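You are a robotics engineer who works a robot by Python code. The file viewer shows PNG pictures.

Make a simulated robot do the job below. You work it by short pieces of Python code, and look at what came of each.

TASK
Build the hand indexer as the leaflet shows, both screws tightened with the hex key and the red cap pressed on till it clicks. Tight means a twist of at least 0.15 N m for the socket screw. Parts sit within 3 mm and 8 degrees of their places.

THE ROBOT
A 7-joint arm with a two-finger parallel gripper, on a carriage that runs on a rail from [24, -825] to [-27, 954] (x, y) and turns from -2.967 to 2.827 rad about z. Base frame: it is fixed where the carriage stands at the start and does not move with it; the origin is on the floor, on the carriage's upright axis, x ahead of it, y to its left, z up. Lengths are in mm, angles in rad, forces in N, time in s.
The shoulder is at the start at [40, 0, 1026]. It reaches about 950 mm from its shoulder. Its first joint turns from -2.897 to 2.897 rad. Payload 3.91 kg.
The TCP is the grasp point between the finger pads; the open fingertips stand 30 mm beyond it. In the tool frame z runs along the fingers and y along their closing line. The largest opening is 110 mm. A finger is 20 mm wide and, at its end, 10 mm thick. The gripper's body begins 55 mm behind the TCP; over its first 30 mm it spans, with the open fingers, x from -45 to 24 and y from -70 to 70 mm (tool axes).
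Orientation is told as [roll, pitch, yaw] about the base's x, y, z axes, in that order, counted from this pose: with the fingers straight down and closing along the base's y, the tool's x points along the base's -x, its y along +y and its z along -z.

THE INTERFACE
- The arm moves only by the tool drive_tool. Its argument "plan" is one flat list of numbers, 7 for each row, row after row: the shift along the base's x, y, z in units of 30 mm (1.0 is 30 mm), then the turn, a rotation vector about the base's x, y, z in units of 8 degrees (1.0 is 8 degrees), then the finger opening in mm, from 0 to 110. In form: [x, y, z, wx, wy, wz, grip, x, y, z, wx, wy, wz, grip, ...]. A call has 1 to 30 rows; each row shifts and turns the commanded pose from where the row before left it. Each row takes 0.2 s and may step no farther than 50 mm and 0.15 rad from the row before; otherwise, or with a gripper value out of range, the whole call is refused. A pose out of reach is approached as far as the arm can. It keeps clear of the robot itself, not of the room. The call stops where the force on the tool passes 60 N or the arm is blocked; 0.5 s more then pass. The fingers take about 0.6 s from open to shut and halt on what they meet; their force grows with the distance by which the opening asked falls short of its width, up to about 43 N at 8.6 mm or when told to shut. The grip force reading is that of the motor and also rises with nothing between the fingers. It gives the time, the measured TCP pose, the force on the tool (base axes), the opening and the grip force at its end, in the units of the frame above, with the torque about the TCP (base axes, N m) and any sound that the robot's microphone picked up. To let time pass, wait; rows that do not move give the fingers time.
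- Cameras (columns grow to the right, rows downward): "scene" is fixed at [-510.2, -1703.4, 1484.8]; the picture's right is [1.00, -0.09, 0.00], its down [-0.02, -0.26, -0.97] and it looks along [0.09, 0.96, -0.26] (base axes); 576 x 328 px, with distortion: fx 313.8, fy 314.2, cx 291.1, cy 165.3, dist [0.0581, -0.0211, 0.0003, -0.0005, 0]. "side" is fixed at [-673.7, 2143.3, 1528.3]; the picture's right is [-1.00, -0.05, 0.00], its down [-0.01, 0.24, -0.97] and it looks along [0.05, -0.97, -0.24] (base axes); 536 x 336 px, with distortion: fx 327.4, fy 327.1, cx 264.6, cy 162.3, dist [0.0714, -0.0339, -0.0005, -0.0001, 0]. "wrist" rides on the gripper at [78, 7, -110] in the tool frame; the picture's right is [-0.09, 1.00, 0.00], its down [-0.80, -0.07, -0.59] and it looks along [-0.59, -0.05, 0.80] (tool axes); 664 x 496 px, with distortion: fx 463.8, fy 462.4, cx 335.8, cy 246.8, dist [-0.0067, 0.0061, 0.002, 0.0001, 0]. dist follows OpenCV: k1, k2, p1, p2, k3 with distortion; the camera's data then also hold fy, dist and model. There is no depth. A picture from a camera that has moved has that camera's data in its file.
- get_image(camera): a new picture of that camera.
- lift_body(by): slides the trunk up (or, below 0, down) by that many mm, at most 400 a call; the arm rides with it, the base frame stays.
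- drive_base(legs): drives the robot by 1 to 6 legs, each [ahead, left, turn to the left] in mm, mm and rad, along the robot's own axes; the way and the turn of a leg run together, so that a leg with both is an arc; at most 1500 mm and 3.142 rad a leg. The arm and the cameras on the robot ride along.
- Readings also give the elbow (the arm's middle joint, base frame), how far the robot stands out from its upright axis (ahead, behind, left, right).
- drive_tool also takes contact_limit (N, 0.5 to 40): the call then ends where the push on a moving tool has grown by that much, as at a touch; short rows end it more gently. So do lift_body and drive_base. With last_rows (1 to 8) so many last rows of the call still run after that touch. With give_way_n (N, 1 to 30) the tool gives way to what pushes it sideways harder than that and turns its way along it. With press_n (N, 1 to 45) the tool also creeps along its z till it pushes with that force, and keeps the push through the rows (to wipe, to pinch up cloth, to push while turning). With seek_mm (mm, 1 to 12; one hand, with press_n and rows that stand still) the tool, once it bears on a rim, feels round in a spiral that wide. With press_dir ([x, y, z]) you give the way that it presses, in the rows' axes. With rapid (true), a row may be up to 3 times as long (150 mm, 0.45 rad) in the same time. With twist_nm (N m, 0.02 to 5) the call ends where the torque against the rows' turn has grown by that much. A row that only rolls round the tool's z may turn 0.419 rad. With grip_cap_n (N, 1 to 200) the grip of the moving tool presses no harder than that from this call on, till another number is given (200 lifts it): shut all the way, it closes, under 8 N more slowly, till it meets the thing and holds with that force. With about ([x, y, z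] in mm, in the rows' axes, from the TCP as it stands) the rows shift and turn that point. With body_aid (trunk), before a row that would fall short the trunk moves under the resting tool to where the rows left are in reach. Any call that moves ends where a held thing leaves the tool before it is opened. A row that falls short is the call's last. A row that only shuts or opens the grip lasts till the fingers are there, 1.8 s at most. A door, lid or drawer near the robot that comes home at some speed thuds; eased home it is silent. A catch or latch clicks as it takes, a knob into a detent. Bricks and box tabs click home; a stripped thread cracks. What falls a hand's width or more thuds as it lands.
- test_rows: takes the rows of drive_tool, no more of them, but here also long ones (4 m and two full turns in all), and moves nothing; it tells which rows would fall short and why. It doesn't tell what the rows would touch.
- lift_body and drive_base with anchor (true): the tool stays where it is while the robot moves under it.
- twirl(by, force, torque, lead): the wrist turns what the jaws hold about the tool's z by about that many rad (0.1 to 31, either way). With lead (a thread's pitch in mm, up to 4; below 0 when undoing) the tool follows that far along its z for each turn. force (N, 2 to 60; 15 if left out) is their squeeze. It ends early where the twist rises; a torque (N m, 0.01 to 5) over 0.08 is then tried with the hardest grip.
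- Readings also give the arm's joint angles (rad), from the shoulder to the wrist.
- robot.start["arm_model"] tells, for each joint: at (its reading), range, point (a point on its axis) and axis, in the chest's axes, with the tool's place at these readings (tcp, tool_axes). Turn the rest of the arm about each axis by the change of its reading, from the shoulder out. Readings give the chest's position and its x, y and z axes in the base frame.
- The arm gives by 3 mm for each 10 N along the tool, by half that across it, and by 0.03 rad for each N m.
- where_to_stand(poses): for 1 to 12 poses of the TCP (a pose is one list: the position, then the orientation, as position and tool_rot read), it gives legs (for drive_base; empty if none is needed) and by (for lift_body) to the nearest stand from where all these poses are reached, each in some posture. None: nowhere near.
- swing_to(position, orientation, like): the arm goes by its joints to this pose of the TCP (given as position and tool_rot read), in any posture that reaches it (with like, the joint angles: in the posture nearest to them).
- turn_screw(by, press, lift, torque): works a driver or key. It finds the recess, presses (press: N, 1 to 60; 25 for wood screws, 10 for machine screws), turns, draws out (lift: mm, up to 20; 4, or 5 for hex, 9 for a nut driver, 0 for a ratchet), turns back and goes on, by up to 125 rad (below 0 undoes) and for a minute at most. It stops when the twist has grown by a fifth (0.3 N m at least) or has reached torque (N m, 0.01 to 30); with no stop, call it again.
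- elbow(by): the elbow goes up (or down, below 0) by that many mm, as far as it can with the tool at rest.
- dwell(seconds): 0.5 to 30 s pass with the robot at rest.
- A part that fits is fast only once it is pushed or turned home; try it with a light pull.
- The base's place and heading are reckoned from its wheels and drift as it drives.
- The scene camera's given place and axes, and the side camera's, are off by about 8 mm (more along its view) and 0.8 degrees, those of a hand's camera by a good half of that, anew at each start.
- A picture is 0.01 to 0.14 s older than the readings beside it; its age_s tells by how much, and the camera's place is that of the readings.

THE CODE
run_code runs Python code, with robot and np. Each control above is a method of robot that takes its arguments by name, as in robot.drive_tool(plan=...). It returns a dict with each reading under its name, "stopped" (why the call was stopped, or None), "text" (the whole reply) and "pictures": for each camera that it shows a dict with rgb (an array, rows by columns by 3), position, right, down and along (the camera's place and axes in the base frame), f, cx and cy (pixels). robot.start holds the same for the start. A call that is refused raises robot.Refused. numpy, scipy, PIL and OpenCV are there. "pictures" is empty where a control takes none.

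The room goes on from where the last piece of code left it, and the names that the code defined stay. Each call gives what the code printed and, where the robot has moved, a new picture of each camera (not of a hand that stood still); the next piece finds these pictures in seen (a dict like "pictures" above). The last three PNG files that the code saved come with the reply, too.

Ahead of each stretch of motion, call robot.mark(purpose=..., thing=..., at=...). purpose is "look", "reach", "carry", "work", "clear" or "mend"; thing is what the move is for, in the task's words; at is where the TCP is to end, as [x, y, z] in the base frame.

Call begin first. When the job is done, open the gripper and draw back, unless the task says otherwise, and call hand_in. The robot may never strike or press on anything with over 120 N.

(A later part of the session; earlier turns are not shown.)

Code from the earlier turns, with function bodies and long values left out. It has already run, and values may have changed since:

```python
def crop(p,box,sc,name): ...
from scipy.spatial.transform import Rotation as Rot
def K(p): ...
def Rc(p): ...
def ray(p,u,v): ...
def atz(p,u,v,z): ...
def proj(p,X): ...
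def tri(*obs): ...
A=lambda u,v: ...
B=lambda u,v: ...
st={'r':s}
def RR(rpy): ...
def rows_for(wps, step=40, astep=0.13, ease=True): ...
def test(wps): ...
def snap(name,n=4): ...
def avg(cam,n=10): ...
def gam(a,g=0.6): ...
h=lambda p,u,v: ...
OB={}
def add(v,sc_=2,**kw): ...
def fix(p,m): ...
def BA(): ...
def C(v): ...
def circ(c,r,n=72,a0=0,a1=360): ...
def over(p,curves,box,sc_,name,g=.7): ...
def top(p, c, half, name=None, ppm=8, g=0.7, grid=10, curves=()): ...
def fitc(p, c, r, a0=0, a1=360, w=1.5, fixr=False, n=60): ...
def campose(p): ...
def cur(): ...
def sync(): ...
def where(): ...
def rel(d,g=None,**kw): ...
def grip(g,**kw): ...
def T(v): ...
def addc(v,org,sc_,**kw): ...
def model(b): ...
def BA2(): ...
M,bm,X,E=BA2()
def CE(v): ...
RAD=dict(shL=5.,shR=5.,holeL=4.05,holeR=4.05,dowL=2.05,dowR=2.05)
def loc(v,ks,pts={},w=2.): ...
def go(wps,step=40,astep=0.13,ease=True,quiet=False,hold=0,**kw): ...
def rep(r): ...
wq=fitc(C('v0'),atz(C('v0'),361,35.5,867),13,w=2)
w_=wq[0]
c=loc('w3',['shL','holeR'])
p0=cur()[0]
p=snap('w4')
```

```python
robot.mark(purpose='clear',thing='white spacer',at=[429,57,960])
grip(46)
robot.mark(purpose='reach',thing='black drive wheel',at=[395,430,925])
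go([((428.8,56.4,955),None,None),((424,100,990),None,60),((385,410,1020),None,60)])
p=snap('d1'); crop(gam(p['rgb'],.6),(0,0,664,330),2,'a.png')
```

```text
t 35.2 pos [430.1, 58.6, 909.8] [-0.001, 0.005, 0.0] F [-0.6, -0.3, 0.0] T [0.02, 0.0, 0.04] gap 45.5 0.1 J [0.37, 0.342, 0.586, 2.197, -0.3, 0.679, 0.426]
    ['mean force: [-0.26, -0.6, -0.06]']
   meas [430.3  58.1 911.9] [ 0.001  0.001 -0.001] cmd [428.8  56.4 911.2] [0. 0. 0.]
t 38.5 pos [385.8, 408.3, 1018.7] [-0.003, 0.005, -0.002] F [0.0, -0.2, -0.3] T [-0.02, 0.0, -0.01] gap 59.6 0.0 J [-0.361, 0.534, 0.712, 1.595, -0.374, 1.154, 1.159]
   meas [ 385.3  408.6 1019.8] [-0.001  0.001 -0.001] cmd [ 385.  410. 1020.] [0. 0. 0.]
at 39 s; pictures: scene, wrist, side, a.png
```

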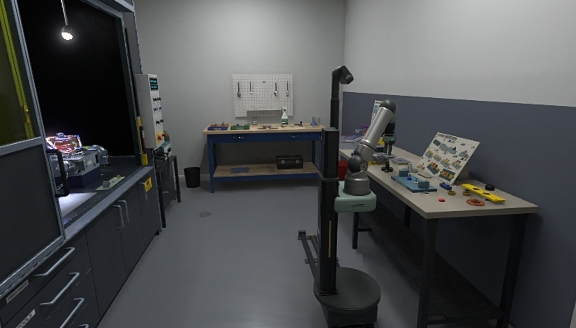

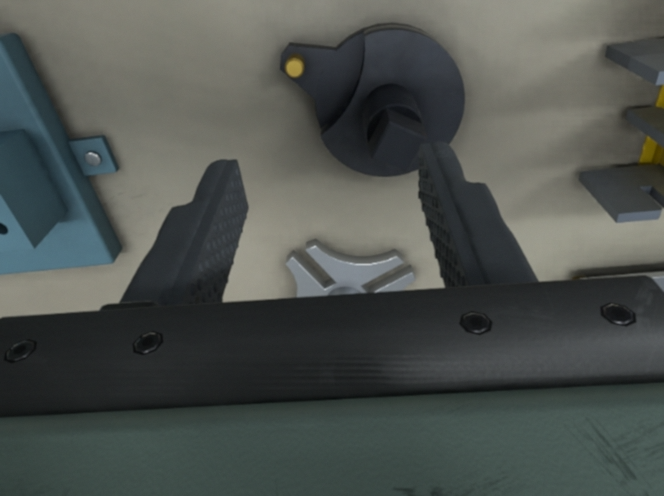

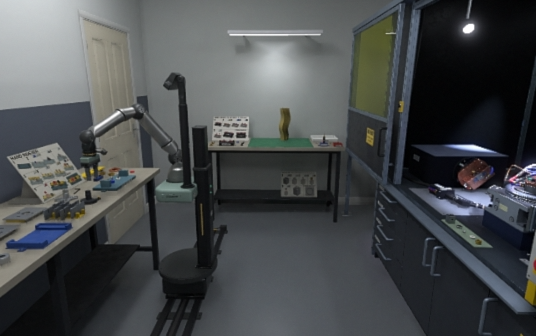

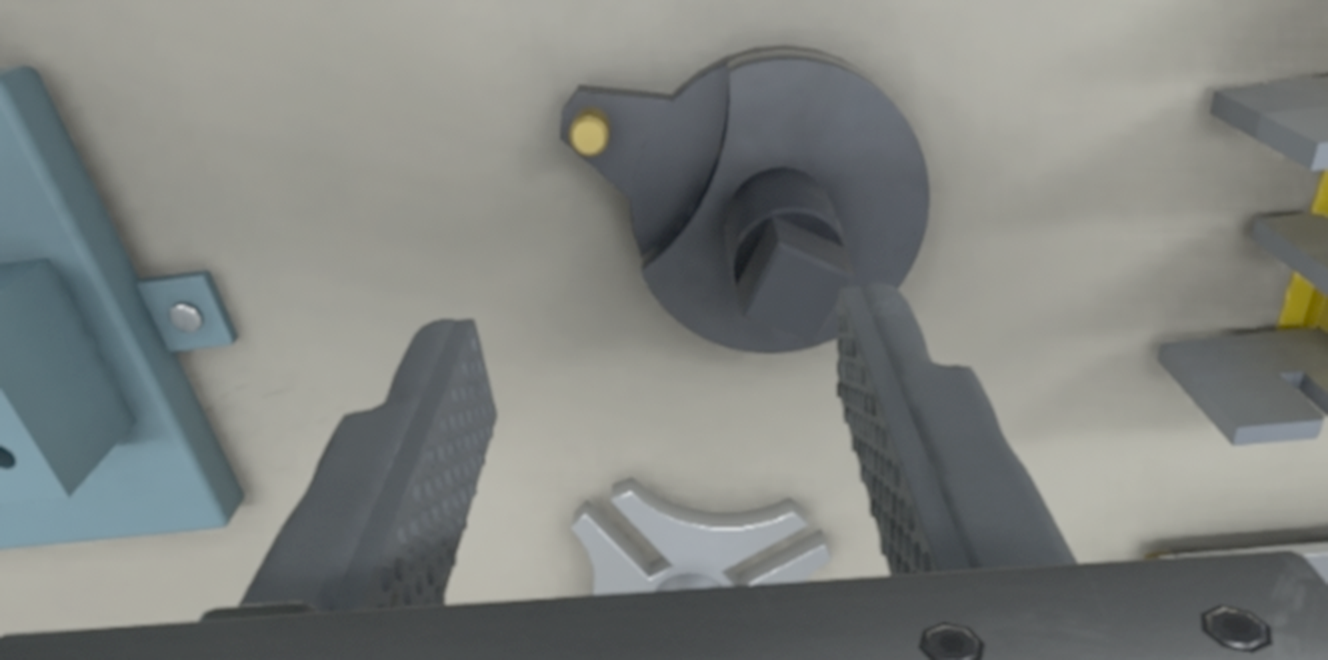

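```python
p=snap('d1',10); c=C('d1')
print('pin',tri((c,294.3,66.7),(CE('v3'),618.5,-1.5)))
print('cusp',tri((c,321.5,133),(CE('v3'),615.5,55)))
for z in(874,876,878): print(fitc(c,atz(c,388,100,z),40,-30,170,w=4))
print(fitc(c,atz(c,294.3,66.7,877),5))
def stretch(a,lo,hi): return (np.clip((a.astype(float)-lo)/(hi-lo),0,1)*255).astype(np.uint8)
crop(stretch(p['rgb'],10,80),(330,70,450,190),8,'a.png')
```

```text
pin (array([377.773, 388.213, 873.246]), [0.23, 0.23])
cusp (array([417.423, 398.348, 870.164]), [0.86, 0.86])
(array([405.655, 437.92 , 874.   ]), np.float64(42.81), 0.11)
(array([404.566, 439.667, 876.   ]), np.float64(40.66), 0.27)
(array([403.565, 440.059, 878.   ]), np.float64(39.71), 0.29)
(array([377.207, 388.703, 877.   ]), np.float64(4.73), 0.25)
at 39 s; pictures: a.png
```

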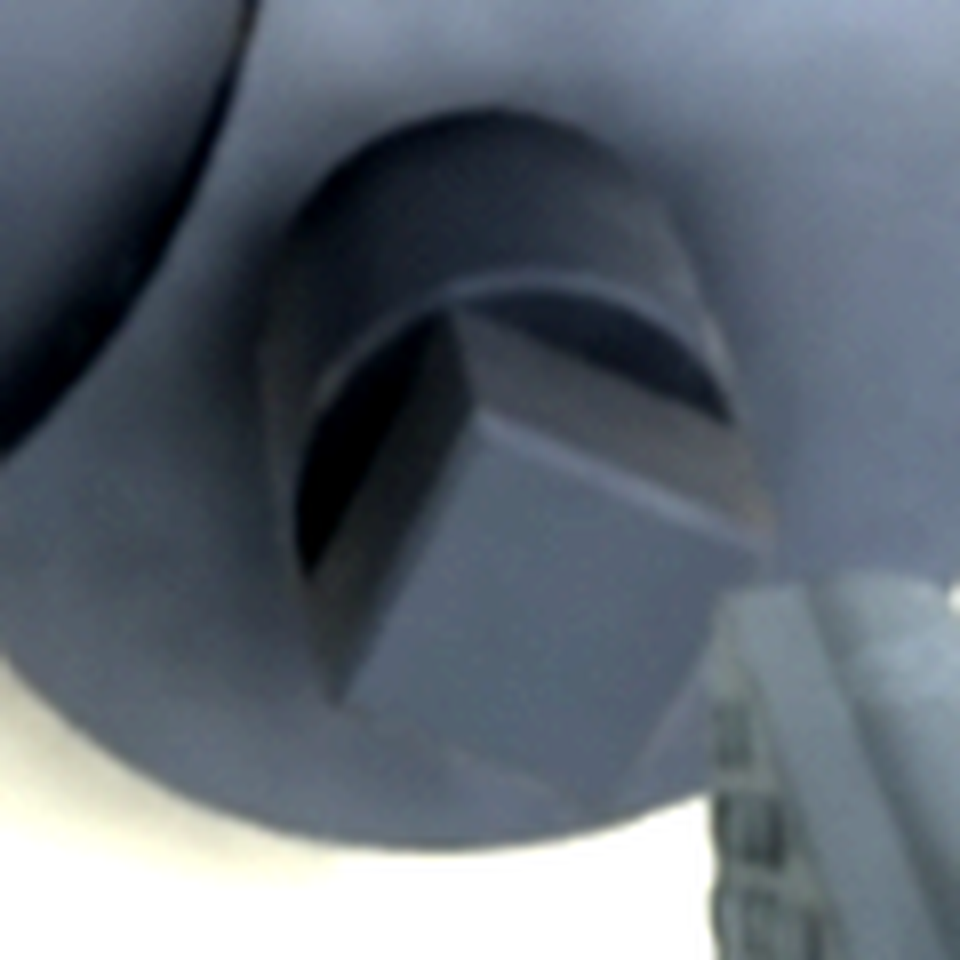

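```python
cc=lambda u,v,org=(330,70),k=8:((u+.5)/k-.5+org[0],(v+.5)/k-.5+org[1])
for z in(874,876):
    d0=fitc(c,[405,438,z],42.6,-30,130,w=1.2);print(d0, fitc(c,d0[0],15,110,250,w=2))
for z in(910,915,920):print(fitc(c,[405,438,z],15,130,250,w=2,fixr=True))
for z in(925,930,935,940):
    Q=np.array([atz(c,*cc(*q),z) for q in[(480,410),(772,540),(605,815),(335,705)]]);print(z,Q.mean(0),np.linalg.norm(Q-np.roll(Q,1,0),axis=1),[np.degrees(np.arctan2(*(Q[i]-Q[i-1])[1::-1])).round(1) for i in range(4)])
print(np.degrees(np.arctan2(388.6-438,377.4-405)))
top(c,(400,425,876),(55,70),'a.png',ppm=8,g=.5)
```

```text
(array([406.129, 438.174, 874.   ]), np.float64(42.62), 0.05) (array([406.4  , 438.349, 874.   ]), np.float64(15.17), 0.05)
(array([405.387, 438.01 , 876.   ]), np.float64(42.3), 0.05) (array([405.658, 438.192, 876.   ]), np.float64(15.06), 0.05)
(array([406.275, 438.297, 910.   ]), 15, 0.15)
(array([404.489, 437.905, 915.   ]), 15, 0.19)
(array([402.7  , 437.522, 920.   ]), 15, 0.21)
925 [406.236 438.396 925.   ] [20.176 19.501 19.966 18.619] [np.float64(152.8), np.float64(60.7), np.float64(-29.8), np.float64(-118.7)]
930 [403.924 437.913 930.   ] [19.69  19.03  19.485 18.17 ] [np.float64(152.8), np.float64(60.7), np.float64(-29.8), np.float64(-118.7)]
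935 [401.611 437.429 935.   ] [19.203 18.56  19.003 17.721] [np.float64(152.8), np.float64(60.7), np.float64(-29.8), np.float64(-118.7)]
940 [399.298 436.946 940.   ] [18.717 18.09  18.522 17.272] [np.float64(152.8), np.float64(60.7), np.float64(-29.8), np.float64(-118.7)]
-119.19228679203948
at 39 s; pictures: a.png
```

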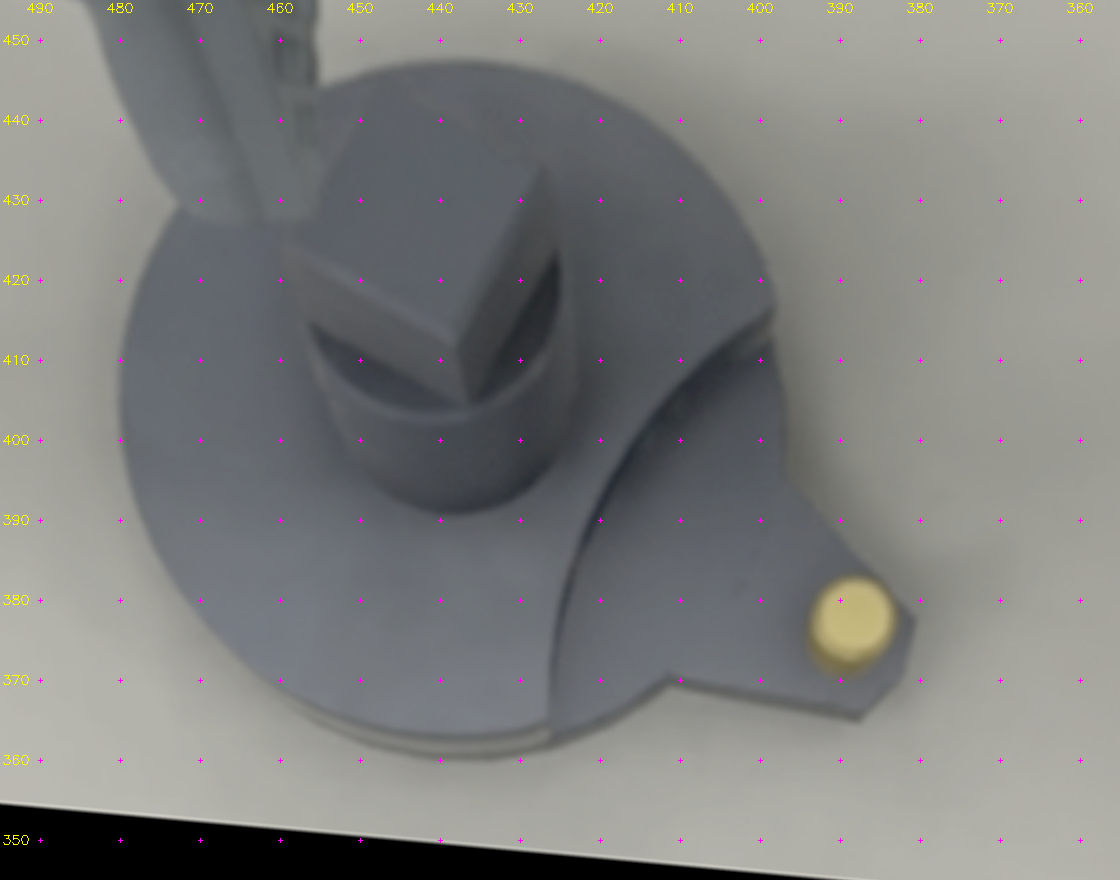

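```python
robot.mark(purpose='reach',thing='black drive wheel',at=[405.7,438.2,944])
yw=np.radians(-29.3)
go([((405.4,439.4,985),(0,0,yw),44),((405.4,439.4,958),None,44)],step=25)
p=snap('d2',6); c=C('d2')
for z in(874,876):
    d0=fitc(c,[405.7,438.2,z],42.4,100,170,w=2,fixr=True);print(d0, fitc(c,[405.7,438.2,z],15,90,220,w=2))
over(c,[circ([405.7,438.2,876],42.3),circ([405.7,438.2,912],15)],(130,20,530,300),3,'a.png',g=.5)
```

```text
t 40.6 pos [406.7, 439.4, 958.0] [0.002, 0.004, -0.508] F [0.1, 0.1, 0.5] T [-0.01, 0.01, -0.02] gap 43.4 0.1 J [-0.499, 0.663, 0.557, 1.524, -0.377, 1.063, 1.656]
   meas [407.2 438.3 957.4] [ 0.002  0.005 -0.51 ] cmd [405.4 439.4 958. ] [ 0.     0.    -0.511]
(array([404.474, 438.084, 874.   ]), 42.4, 0.09) (array([407.015, 435.863, 874.   ]), np.float64(15.39), 0.04)
(array([404.237, 438.278, 876.   ]), 42.4, 0.12) (array([406.4  , 436.342, 876.   ]), np.float64(15.23), 0.04)
at 41 s; pictures: scene, wrist, side, a.png
```

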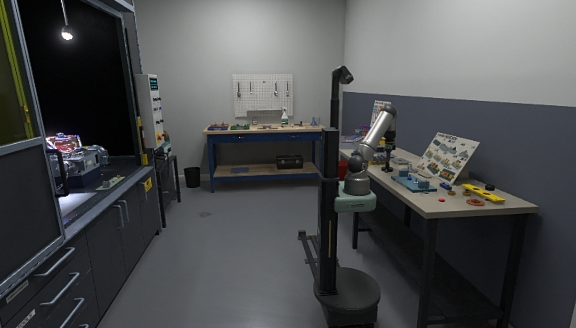

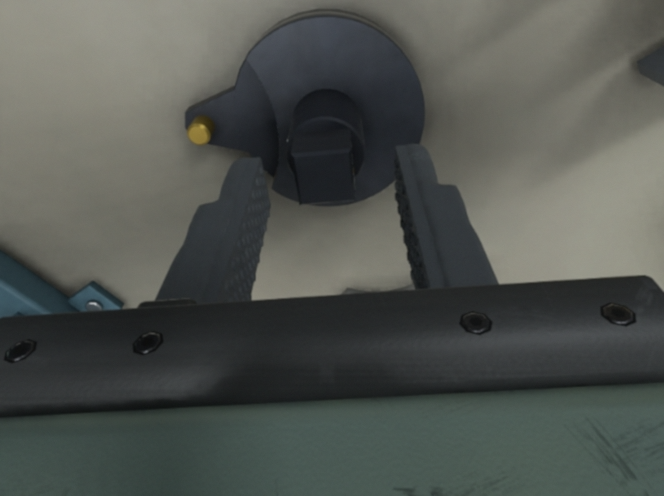

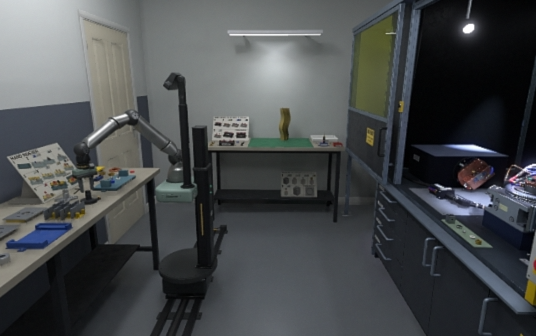

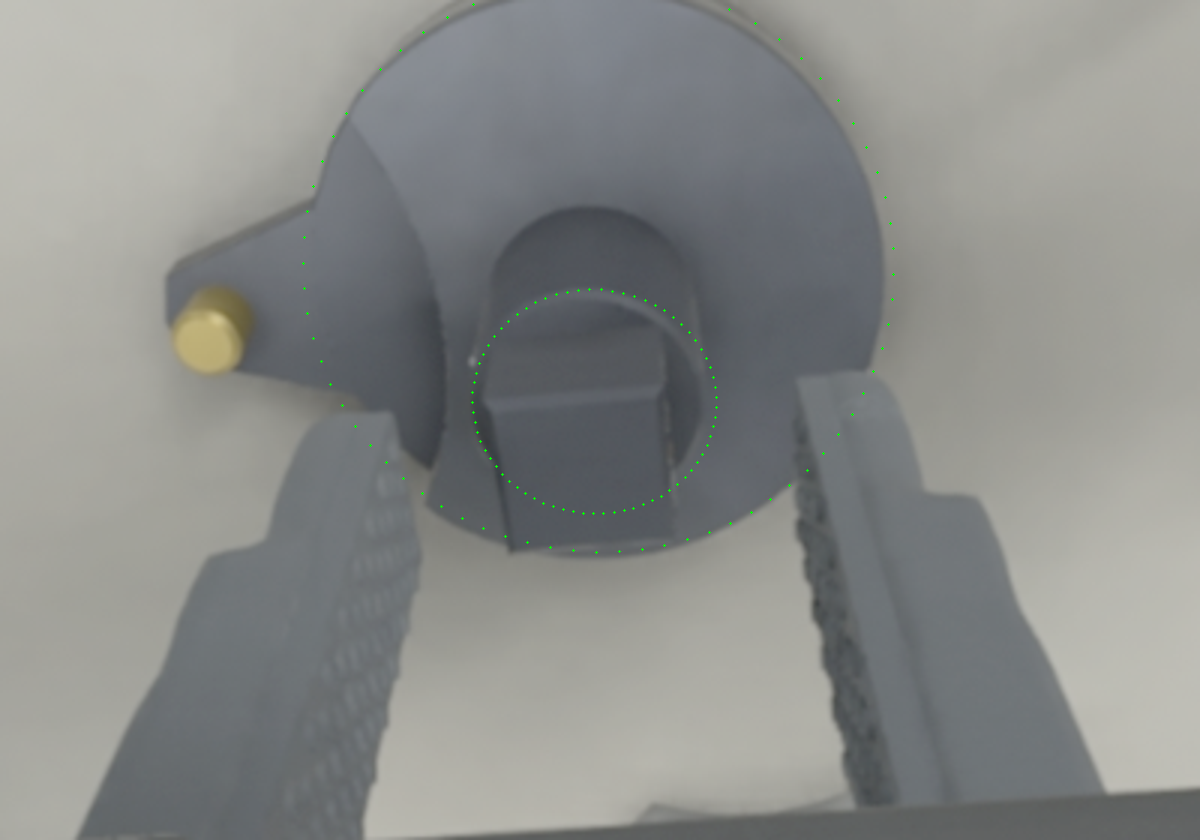

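```python
for z in(924,926,928):
    Q=np.array([atz(c,*cc(*q,(130,20),3),z) for q in[(484,398),(666,384),(676,540),(510,553)]]);print(z,Q.mean(0),np.linalg.norm(Q-np.roll(Q,1,0),axis=1),[np.degrees(np.arctan2(*(Q[i]-Q[i-1])[1::-1])).round(1) for i in range(4)])
print(fitc(c,[406.2,436.5,912],15,100,200,w=1.5,fixr=True))
pin=fitc(c,atz(c,*cc(208,343,(130,20),3),876),4.6,w=1);print(pin,np.degrees(np.arctan2(pin[0][1]-436.4,pin[0][0]-406.3)))
rel((-1,-1.8,-13.5),36,step=8,contact_limit=6); grip(12)
p=snap('d3')
robot.mark(purpose='carry',thing='black drive wheel',at=[429,57,972])
p0=cur()[0]
go([(p0+(0,0,50),None,None),((412,370,1035),(0,0,-.4),None),((426,110,1035),(0,0,0.0),None),((428.7,56.6,1016),(0,0,0.028),None)],step=35)
p=snap('d4',6); crop(gam(p['rgb'],.6),(0,0,664,330),2,'a.png')
```

```text
924 [407.323 435.888 924.   ] [20.604 20.691 20.433 20.311] [np.float64(151.2), np.float64(60.4), np.float64(-29.9), np.float64(-119.2)]
926 [406.493 436.529 926.   ] [20.322 20.408 20.153 20.033] [np.float64(151.2), np.float64(60.4), np.float64(-29.9), np.float64(-119.2)]
928 [405.664 437.17  928.   ] [20.04  20.125 19.874 19.755] [np.float64(151.2), np.float64(60.4), np.float64(-29.9), np.float64(-119.2)]
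(array([404.68 , 435.949, 912.   ]), 15, 0.26)
(array([378.515, 387.198, 876.   ]), np.float64(4.79), 0.1) -119.45382973499902
t 41.8 pos [405.2, 438.6, 943.8] [0.002, 0.004, -0.508] F [0.4, -0.3, -0.3] T [-0.01, 0.01, -0.01] gap 35.8 0.1 J [-0.504, 0.675, 0.548, 1.541, -0.384, 1.033, 1.663]
   meas [406.2 438.2 944.1] [ 0.003  0.004 -0.511] cmd [404.4 437.6 944.5] [ 0.     0.    -0.511]
t 42.4 pos [405.2, 438.4, 943.7] [0.001, 0.004, -0.508] F [0.4, -0.4, 0.6] T [-0.25, 0.2, 0.07] gap 19.7 35.5 J [-0.504, 0.675, 0.548, 1.541, -0.384, 1.035, 1.663]
    ['mean force: [-0.46, -0.49, -0.12]']
   meas [406.2 438.1 944. ] [ 0.002  0.004 -0.511] cmd [404.4 437.6 944.5] [ 0.     0.    -0.511]
t 46.2 pos [428.4, 57.8, 1015.3] [0.003, 0.004, 0.024] F [-0.2, 0.4, -10.5] T [0.01, -0.01, 0.01] gap 19.7 34.9 J [0.344, 0.122, 0.525, 2.086, -0.073, 0.955, 0.197]
   meas [ 428.4   58.2 1015.9] [0.    0.002 0.024] cmd [ 428.7   56.6 1016. ] [0.    0.    0.028]
at 46 s; pictures: scene, wrist, side, a.png
```

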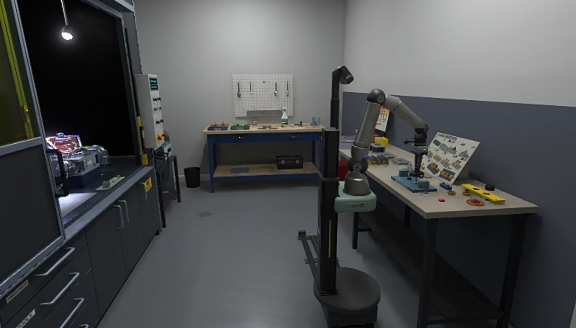

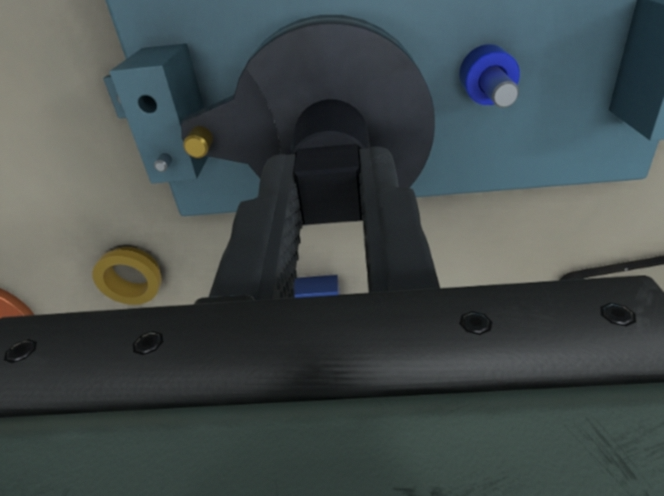

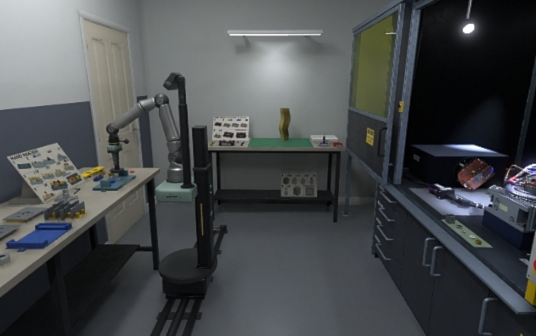

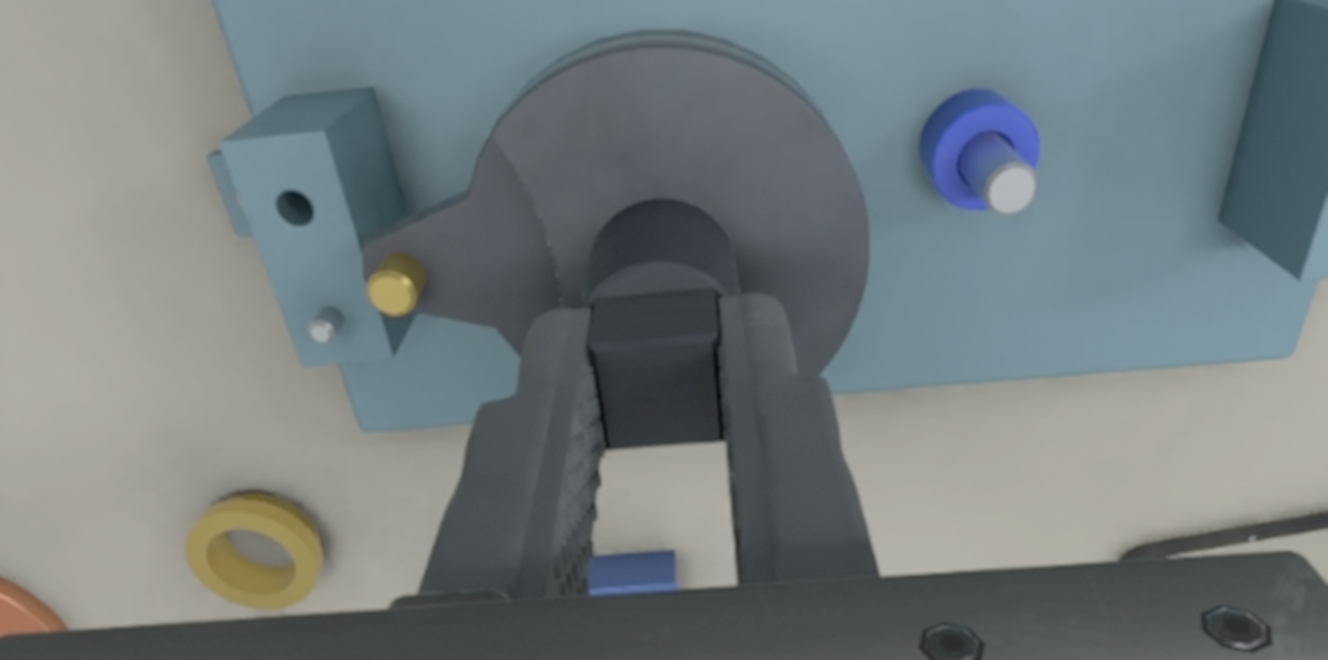

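```python
h2=lambda u,v:((u+.5)/2-.5,(v+.5)/2-.5)
c=loc('d4',['shL','holeR'],dict(bc1=h2(362,432),bc2=h2(1292,356),Rtno=h2(220,143),Rtni=h2(326,131),Rtfi=h2(393,358),Ltfi=h2(1299,279),Rbni=h2(374,88)))
for z in(946,947,948,949):
    print(fitc(c,[428.7,57.4,z],42.3,60,125,w=2,fixr=True),fitc(c,[428.7,57.4,z],42.3,60,220,w=1.5), fitc(c,[428.7,57.4,z],15,110,250,w=2),fitc(c,[428.7,57.4,z-16],42.3,150,215,w=1.5,fixr=True))
pin=fitc(c,atz(c,*h2(392,293),948),4.6,w=1);print(pin)
```

```text
shL (np.float64(5.06), 0.03)   holeR (np.float64(4.1), 0.03)
 d4 shift [ 0.288 -0.699  0.713] [ 4.755  3.621 -0.718] res [-0.3 -0.2  0.3 -0.3  0.1 -0.  -0.8  0.6  0.1 -0.2  0.   0.4  0.  -0.1
 -0.1 -0.   0.5 -0.1]
(array([429.204,  58.552, 946.   ]), 42.3, 0.04) (array([429.072,  57.816, 946.   ]), np.float64(43.03), 0.11) (array([429.675,  57.933, 946.   ]), np.float64(15.34), 0.04) (array([428.529,  58.004, 930.   ]), 42.3, 0.04)
(array([428.811,  58.343, 947.   ]), 42.3, 0.04) (array([428.673,  57.835, 947.   ]), np.float64(42.82), 0.11) (array([429.269,  57.974, 947.   ]), np.float64(15.27), 0.04) (array([428.381,  58.043, 931.   ]), 42.3, 0.04)
(array([428.392,  58.141, 948.   ]), 42.3, 0.04) (array([428.283,  57.869, 948.   ]), np.float64(42.59), 0.12) (array([428.847,  58.011, 948.   ]), np.float64(15.18), 0.04) (array([428.23 ,  58.085, 932.   ]), 42.3, 0.04)
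(array([427.994,  57.932, 949.   ]), 42.3, 0.04) (array([427.883,  57.911, 949.   ]), np.float64(42.35), 0.11) (array([428.438,  58.052, 949.   ]), np.float64(15.1), 0.04) (array([428.078,  58.122, 933.   ]), 42.3, 0.04)
(array([429.716,   1.306, 948.   ]), np.float64(5.02), 0.07)
at 46 s; pictures: none, as the robot has not moved
```

```python
def reg(v,ks,pts={}):
    for k in ks: OB.setdefault(k,{})[v]=tuple(proj(CE(v),fitc(CE(v),X[k],RAD[k],w=.6)[0])[0])
    for k in pts: OB.setdefault(k,{})[v]=tuple(pts[k])
reg('d4',['shL','holeR'],dict(bc1=h2(362,432),bc2=h2(1292,356),Rtno=h2(220,143),Rtni=h2(326,131),Rtfi=h2(393,358),Ltfi=h2(1299,279),Rbni=h2(374,88)))
reg('w3',['shL','holeR']); loc('w4',['shL','shR','holeR']); reg('w4',['shL','shR','holeR'])
M,bm,X,E=BA2(); print(bm); print({k:X[k] for k in('shL','shR','holeL','holeR','blue','red')})
c=CE('d4')
for z in(948,949,950):
    print(fitc(c,[428.7,57.4,z],42.3,60,220,w=1.5), fitc(c,[428.7,57.4,z],15,110,250,w=2),fitc(c,[428.7,57.4,z-16],42.3,150,215,w=1.5,fixr=True))
```

```text
shL (np.float64(5.01), 0.03)   shR (np.float64(5.17), 0.09)   holeR (np.float64(4.17), 0.03)
 w4 shift [-0.638 -0.479 -0.397] [1.292 0.616 0.263] res [ 0.1  0.2 -0.2 -0.4  0.1  0.2]
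m [-3.174  3.007 -2.919] [-0.019 -0.159  0.042] [-0.709  0.691] rms 0.2997906744035397
b1 [0.443 0.034 0.207] [ 0.023 -0.291 -0.01 ]
b2 [ 0.386 -0.34  -0.033] [-1.896 -0.499  0.   ]
b3 [-0.145  0.253  0.294] [-0.512  0.011  1.272]
b4 [ 0.642 -0.34   0.21 ] [-0.115 -0.432  1.   ]
d4 [-0.008 -0.038  0.374] [ 2.034  1.159 -1.692]
v0 [ 0.735 -0.168  0.158] [-0.062 -1.326 -0.849]
v1 [ 0.057 -0.267 -0.65 ] [-1.036  0.005  0.928]
v2 [ 0.55  -0.051 -0.074] [ 0.012 -0.816  0.277]
v3 [0.221 0.546 0.295] [-1.154  0.034  0.112]
v4 [-0.963 -0.1    0.179] [0.204 0.649 0.038]
v5 [-1.069  0.195 -0.295] [ 0.241  0.878 -0.074]
w3 [-0.633  0.572 -0.772] [ 0.733  0.534 -0.489]
w4 [-0.52  -0.272 -0.31 ] [ 0.952  0.418 -0.265]
[427.799  97.314   0.028  39.907  12.045 121.935  14.865 121.796  72.815
 143.189  27.57  110.066 133.467 879.817 919.769 921.042 930.176]
{'shL': array([426.674, 137.205, 919.769]), 'shR': array([428.925,  57.424, 919.769]), 'holeL': array([436.4  , 219.541, 921.042]), 'holeR': array([419.198, -24.912, 921.042]), 'blue': array([ 464.343, -257.235,  874.563]), 'red': array([ 448.167, -190.002,  869.517])}
(array([428.358,  58.039, 948.   ]), np.float64(42.52), 0.09) (array([428.911,  58.166, 948.   ]), np.float64(15.15), 0.04) (array([428.383,  58.232, 932.   ]), 42.3, 0.05)
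(array([427.945,  58.078, 949.   ]), np.float64(42.28), 0.09) (array([428.495,  58.206, 949.   ]), np.float64(15.07), 0.04) (array([428.229,  58.285, 933.   ]), 42.3, 0.04)
(array([427.5  ,  58.107, 950.   ]), np.float64(42.06), 0.12) (array([428.075,  58.249, 950.   ]), np.float64(14.98), 0.04) (array([428.074,  58.334, 934.   ]), 42.3, 0.04)
at 46 s; pictures: none, as the robot has not moved
```

```python
p0=cur()[0]
go([(p0+(0.5,-0.9,-7),None,None),(p0+(0.4,-1.2,-49),None,None)],step=8,ease=False,contact_limit=11)
p=snap('d5'); 
```

```text
t 49.0 pos [429.1, 58.6, 971.9] [0.003, 0.004, 0.024] F [0.1, 0.0, -8.5] T [0.0, 0.04, -0.02] gap 19.7 35.4 J [0.379, 0.208, 0.576, 2.14, -0.15, 0.836, 0.267]
    ["stopped in row 7: the force on the tool changed by as much as was asked; the commanded pose now lies on the row's line, as far along as the tool got"]
   meas [429.9  58.2 973.3] [0.002 0.004 0.022] cmd [429.1  55.4 972.6] [0.    0.    0.028]
at 49 s; pictures: scene, wrist, side
```

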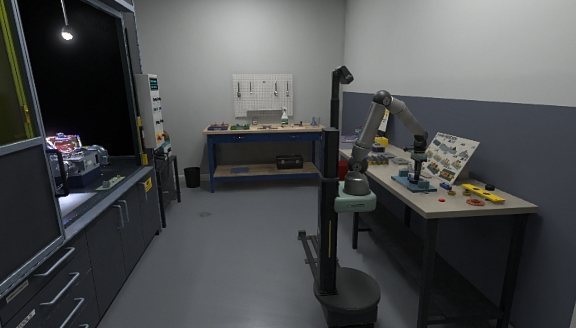

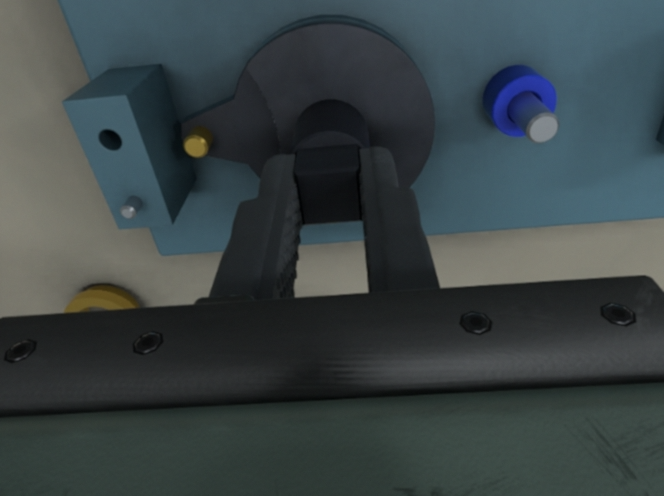

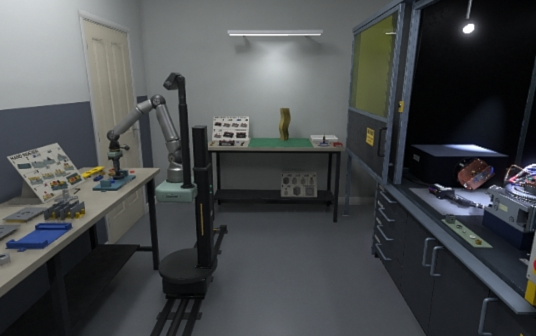

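```python
c=C('d1'); a,b,d,e_=[atz(c,*h2(*q),868) for q in[(660,571),(600,497),(733,580),(812,531)]]
print(a,b,d,e_,np.degrees(np.arctan2(*(b-a)[1::-1])),np.degrees(np.arctan2(*(e_-d)[1::-1])))
t=np.linalg.lstsq(np.c_[(b-a)[:2],-(e_-d)[:2]],(d-a)[:2],rcond=None)[0]; sc0=a+(b-a)*t[0]; print(sc0)
robot.mark(purpose='clear',thing='black drive wheel',at=[429,57,1005])
grip(48)
p=snap('d6'); c=loc('d6',['shL','holeR']); pin=fitc(c,atz(c,*h2(392,293),904),4.8,w=1.5)[0];print('pin',pin,np.degrees(np.arctan2(*(pin-X['shR'])[1::-1])))
robot.mark(purpose='reach',thing='star wheel',at=[sc0[0],sc0[1],940])
go([((429.1,56,1000),None,None),((450,110,1020),None,60),((sc0[0]-8,sc0[1]-30,1010),None,60),((sc0[0],sc0[1],985),None,60)])
p=snap('s1',6); crop(gam(p['rgb'],.8),(130,0,530,300),3,'a.png')
```

```text
[540.529 391.409 868.   ] [503.875 373.641 868.   ] [547.514 418.608 868.   ] [526.143 448.582 868.   ] -154.13937651006384 125.4881200716227
[560.132 400.911 868.   ]
t 49.5 pos [429.4, 58.6, 972.2] [0.003, 0.004, 0.024] F [0.2, -0.7, -0.4] T [-0.01, 0.02, -0.02] gap 47.7 0.2 J [0.377, 0.209, 0.576, 2.138, -0.152, 0.836, 0.267]
    ['mean force: [-0.12, 0.33, -2.68]']
   meas [430.1  58.2 973.6] [0.002 0.003 0.022] cmd [429.1  55.4 972.6] [0.    0.    0.028]
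   shL (np.float64(5.02), 0.03)   holeR (np.float64(4.13), 0.03)
 d6 shift [ 0.004 -0.639 -0.989] [-0.428  0.243 -0.212] res [-0. -0.  0. -0.]
pin [431.137   0.676 904.   ] -87.76720818608537
t 52.4 pos [562.5, 402.2, 982.4] [-0.002, 0.005, 0.027] F [-0.2, -0.9, 0.8] T [0.01, -0.01, 0.0] gap 59.6 0.2 J [-0.394, 0.88, 0.545, 1.042, -0.422, 1.325, 0.845]
   meas [561.1 402.2 984.1] [0.    0.005 0.028] cmd [560.1 400.9 985. ] [0.    0.    0.028]
at 52 s; pictures: scene, wrist, side, a.png
```

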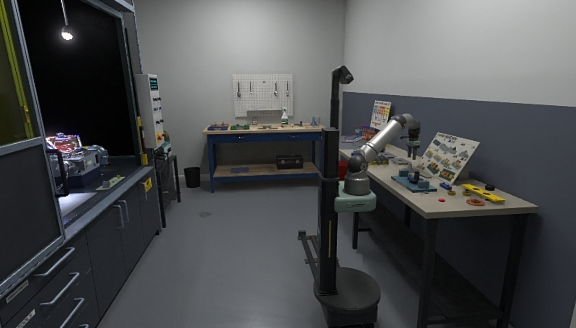

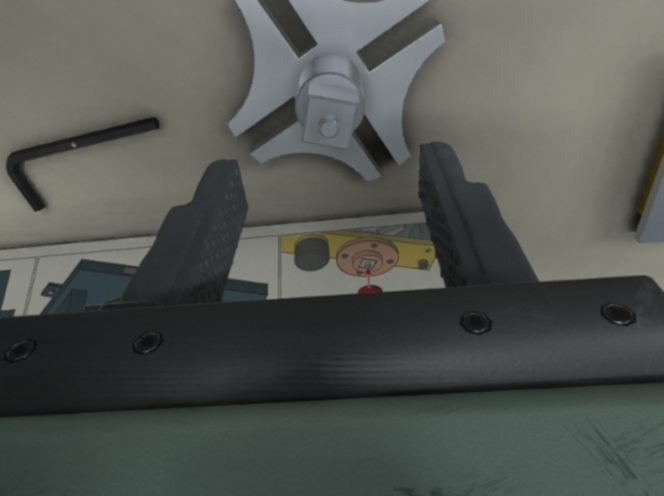

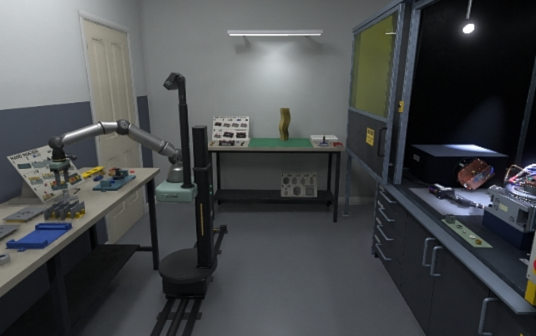

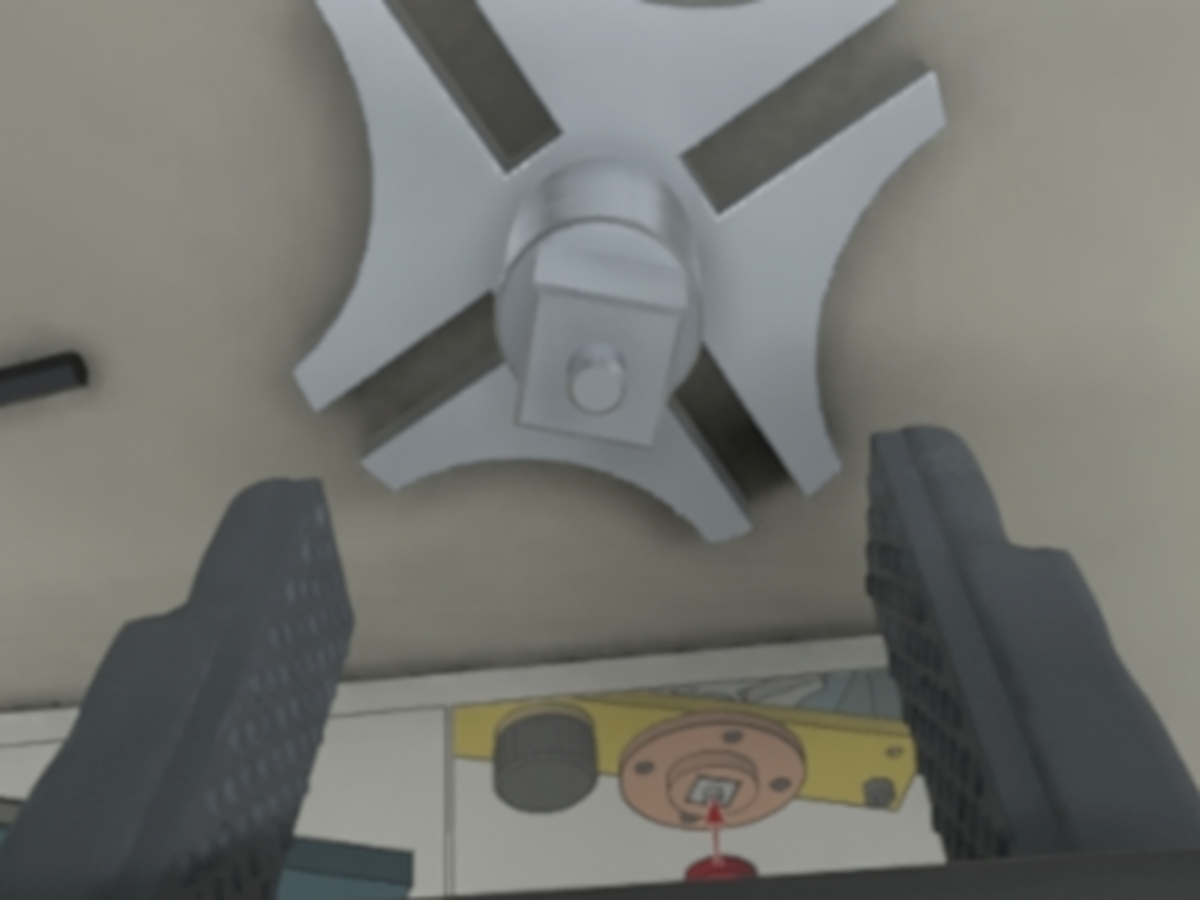

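```python
c=C('s1'); k3=lambda u,v:cc(u,v,(130,0),3)
def quad(c,uvs,z):
    Q=np.array([atz(c,*q,z) for q in uvs]);print(z,Q.mean(0),np.linalg.norm(Q-np.roll(Q,1,0),axis=1),[float(np.degrees(np.arctan2(*(Q[i]-Q[i-1])[1::-1])).round(1)) for i in range(4)]);return Q
for z in(914,918,922): quad(c,[k3(*q) for q in[(538,287),(684,311),(654,446),(516,424)]],z)
for z in(867,868,869):
    q={k:atz(c,*k3(*uv),z) for k,uv in dict(a1=(508,175),a2=(563,132),b1=(680,156),b2=(719,215),b3=(932,71),c1=(318,411),c2=(361,462),d1=(751,526),d2=(809,495),a3=(382,0),a4=(475,0),b4=(895,3)).items()}
    A_=(q['a1']+q['a2'])/2;D_=(q['d1']+q['d2'])/2;B_=(q['b1']+q['b2'])/2;C_=(q['c1']+q['c2'])/2
    t=np.linalg.lstsq(np.c_[(D_-A_)[:2],-(C_-B_)[:2]],(B_-A_)[:2],rcond=None)[0]; sc0=A_+(D_-A_)*t[0]
    print(sc0,np.degrees(np.arctan2(*(D_-A_)[1::-1])),np.degrees(np.arctan2(*(C_-B_)[1::-1])),[np.linalg.norm(x-sc0).round(1) for x in(A_,B_,C_,D_)])
for z in(900,904,908):print(fitc(c,[*sc0[:2],z],15,100,260,w=2))
top(c,(590,262,865),(35,60),'a.png',ppm=10,g=.5)
```

```text
914 [556.922 401.613 914.   ] [19.604 19.563 19.697 19.606] [165.5, 77.0, -14.4, -103.2]
918 [555.382 401.781 918.   ] [19.176 19.136 19.266 19.177] [165.5, 77.0, -14.4, -103.2]
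922 [553.842 401.949 922.   ] [18.747 18.708 18.835 18.748] [165.5, 77.0, -14.4, -103.2]
[555.394 401.91  867.   ] 30.846344136239956 -59.03329913188384 [np.float64(18.7), np.float64(18.6), np.float64(56.8), np.float64(56.5)]
[555.094 401.942 868.   ] 30.84634413623988 -59.03329913188389 [np.float64(18.6), np.float64(18.6), np.float64(56.5), np.float64(56.2)]
[554.795 401.974 869.   ] 30.846344136239964 -59.033299131883844 [np.float64(18.5), np.float64(18.5), np.float64(56.3), np.float64(56.0)]
(array([556.566, 401.355, 900.   ]), np.float64(15.31), 0.11)
(array([555.156, 401.52 , 904.   ]), np.float64(15.02), 0.12)
(array([553.685, 401.658, 908.   ]), np.float64(14.66), 0.11)
at 52 s; pictures: a.png
```

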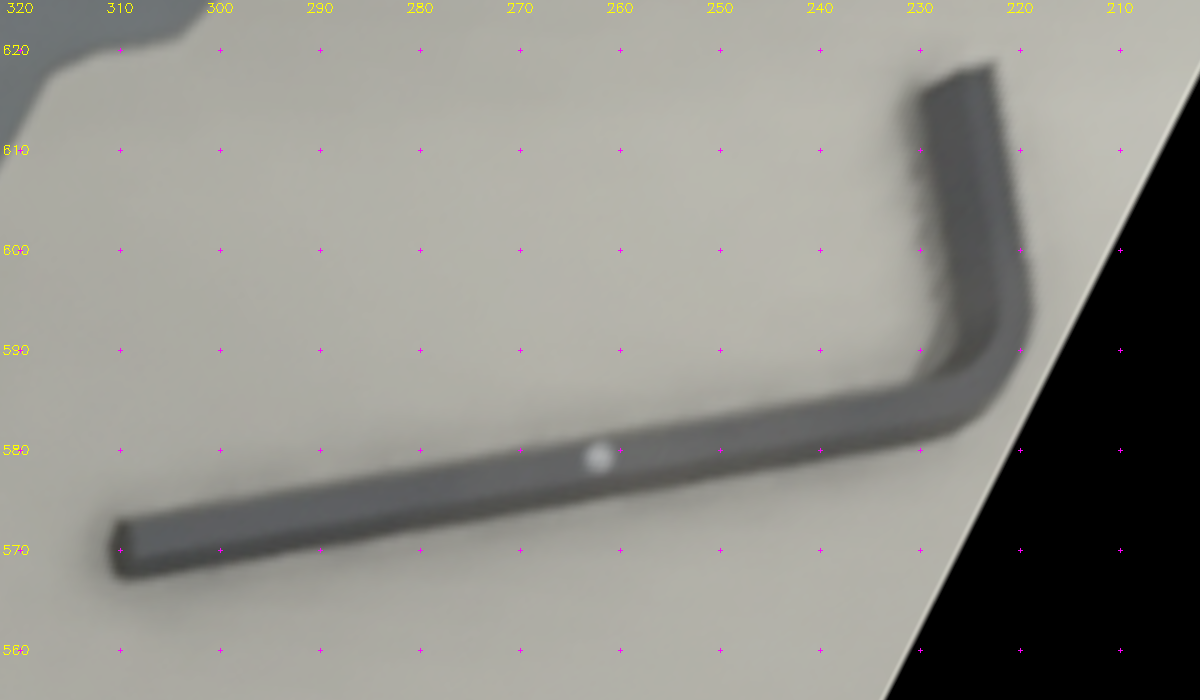

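```python
robot.mark(purpose='reach',thing='star wheel',at=[555,401.8,936])
yw=np.radians(-14.1)
go([((554.1,400.6,955),(0,0,yw),40),((554.1,400.6,937.5),None,40)],step=15)
p=snap('s2',4); c=C('s2'); print(fitc(c,[555.1,401.7,904],15,110,230,w=2,fixr=True))
over(c,[circ([555.1,401.7,904],15)],(130,20,530,300),3,'a.png',g=.7)
```

```text
t 54.1 pos [554.3, 401.4, 936.5] [-0.004, 0.003, -0.248] F [0.4, -0.2, 1.3] T [-0.02, 0.02, 0.0] gap 39.9 0.1 J [-0.417, 0.885, 0.469, 1.145, -0.384, 1.199, 1.124]
   meas [554.5 401.1 937.7] [-0.004  0.001 -0.248] cmd [554.1 400.6 937.5] [ 0.     0.    -0.246]
(array([556.538, 400.813, 904.   ]), 15, 0.09)
at 54 s; pictures: scene, wrist, side, a.png
```

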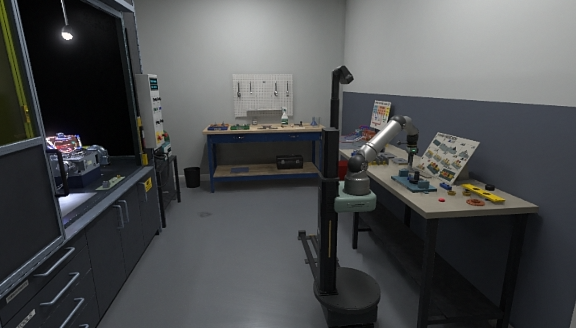

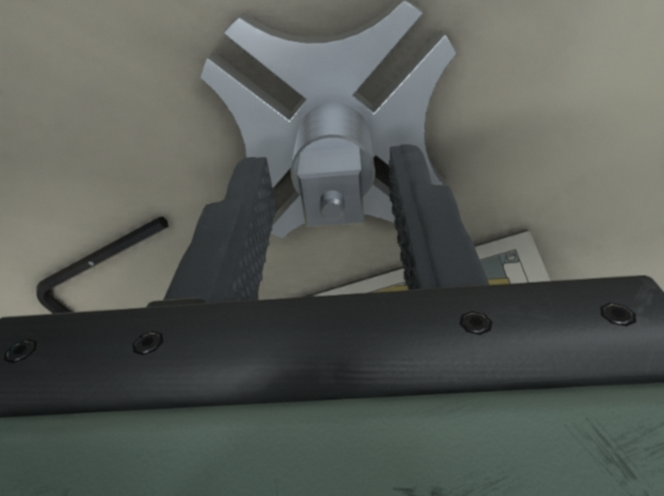

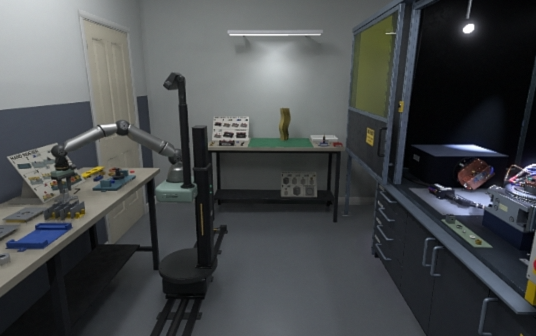

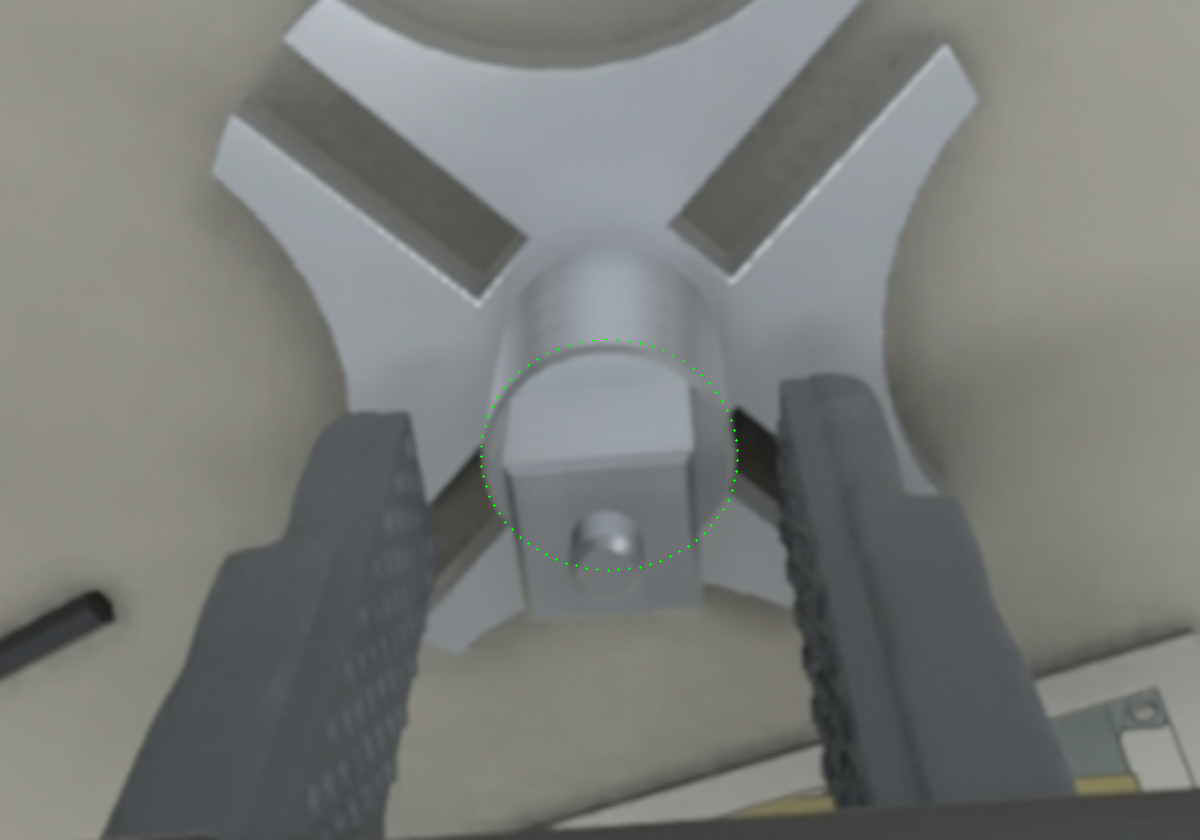

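```python
rel((1.4,-0.2,-1.5),28); grip(12)
robot.mark(purpose='carry',thing='star wheel',at=[427,137,972])
p0=cur()[0]
go([(p0+(0,0,50),None,None),((525,350,1030),(0,0,-.18),None),((440,165,1030),(0,0,0.01),None),((426.9,136.2,1008),(0,0,0.028),None)],step=35)
p=snap('s3',6); crop(gam(p['rgb'],.7),(0,0,664,330),2,'a.png')
```

```text
t 54.8 pos [555.0, 401.2, 934.4] [-0.002, 0.003, -0.248] F [-0.5, -0.1, 0.1] T [0.0, 0.02, 0.0] gap 27.7 0.0 J [-0.417, 0.89, 0.468, 1.141, -0.386, 1.197, 1.122]
   meas [555.8 401.  935.2] [-0.002  0.002 -0.248] cmd [555.5 400.4 936. ] [ 0.     0.    -0.246]
t 55.5 pos [555.0, 401.3, 934.4] [-0.004, 0.003, -0.248] F [-0.5, 1.4, 1.6] T [0.44, -0.14, 0.04] gap 19.7 39.2 J [-0.419, 0.89, 0.468, 1.141, -0.386, 1.197, 1.122]
    ['mean force: [0.06, 0.4, 0.27]']
   meas [555.7 401.1 935.3] [-0.002  0.003 -0.248] cmd [555.5 400.4 936. ] [ 0.     0.    -0.246]
t 59.0 pos [428.2, 137.9, 1006.7] [0.002, -0.002, 0.024] F [-0.4, -0.1, -7.1] T [0.01, 0.0, 0.01] gap 19.7 38.9 J [0.211, 0.194, 0.609, 2.044, -0.134, 0.939, 0.445]
   meas [ 427.7  137.8 1007.5] [ 0.003 -0.001  0.022] cmd [ 426.9  136.2 1008. ] [0.    0.    0.028]
at 59 s; pictures: scene, wrist, side, a.png
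```

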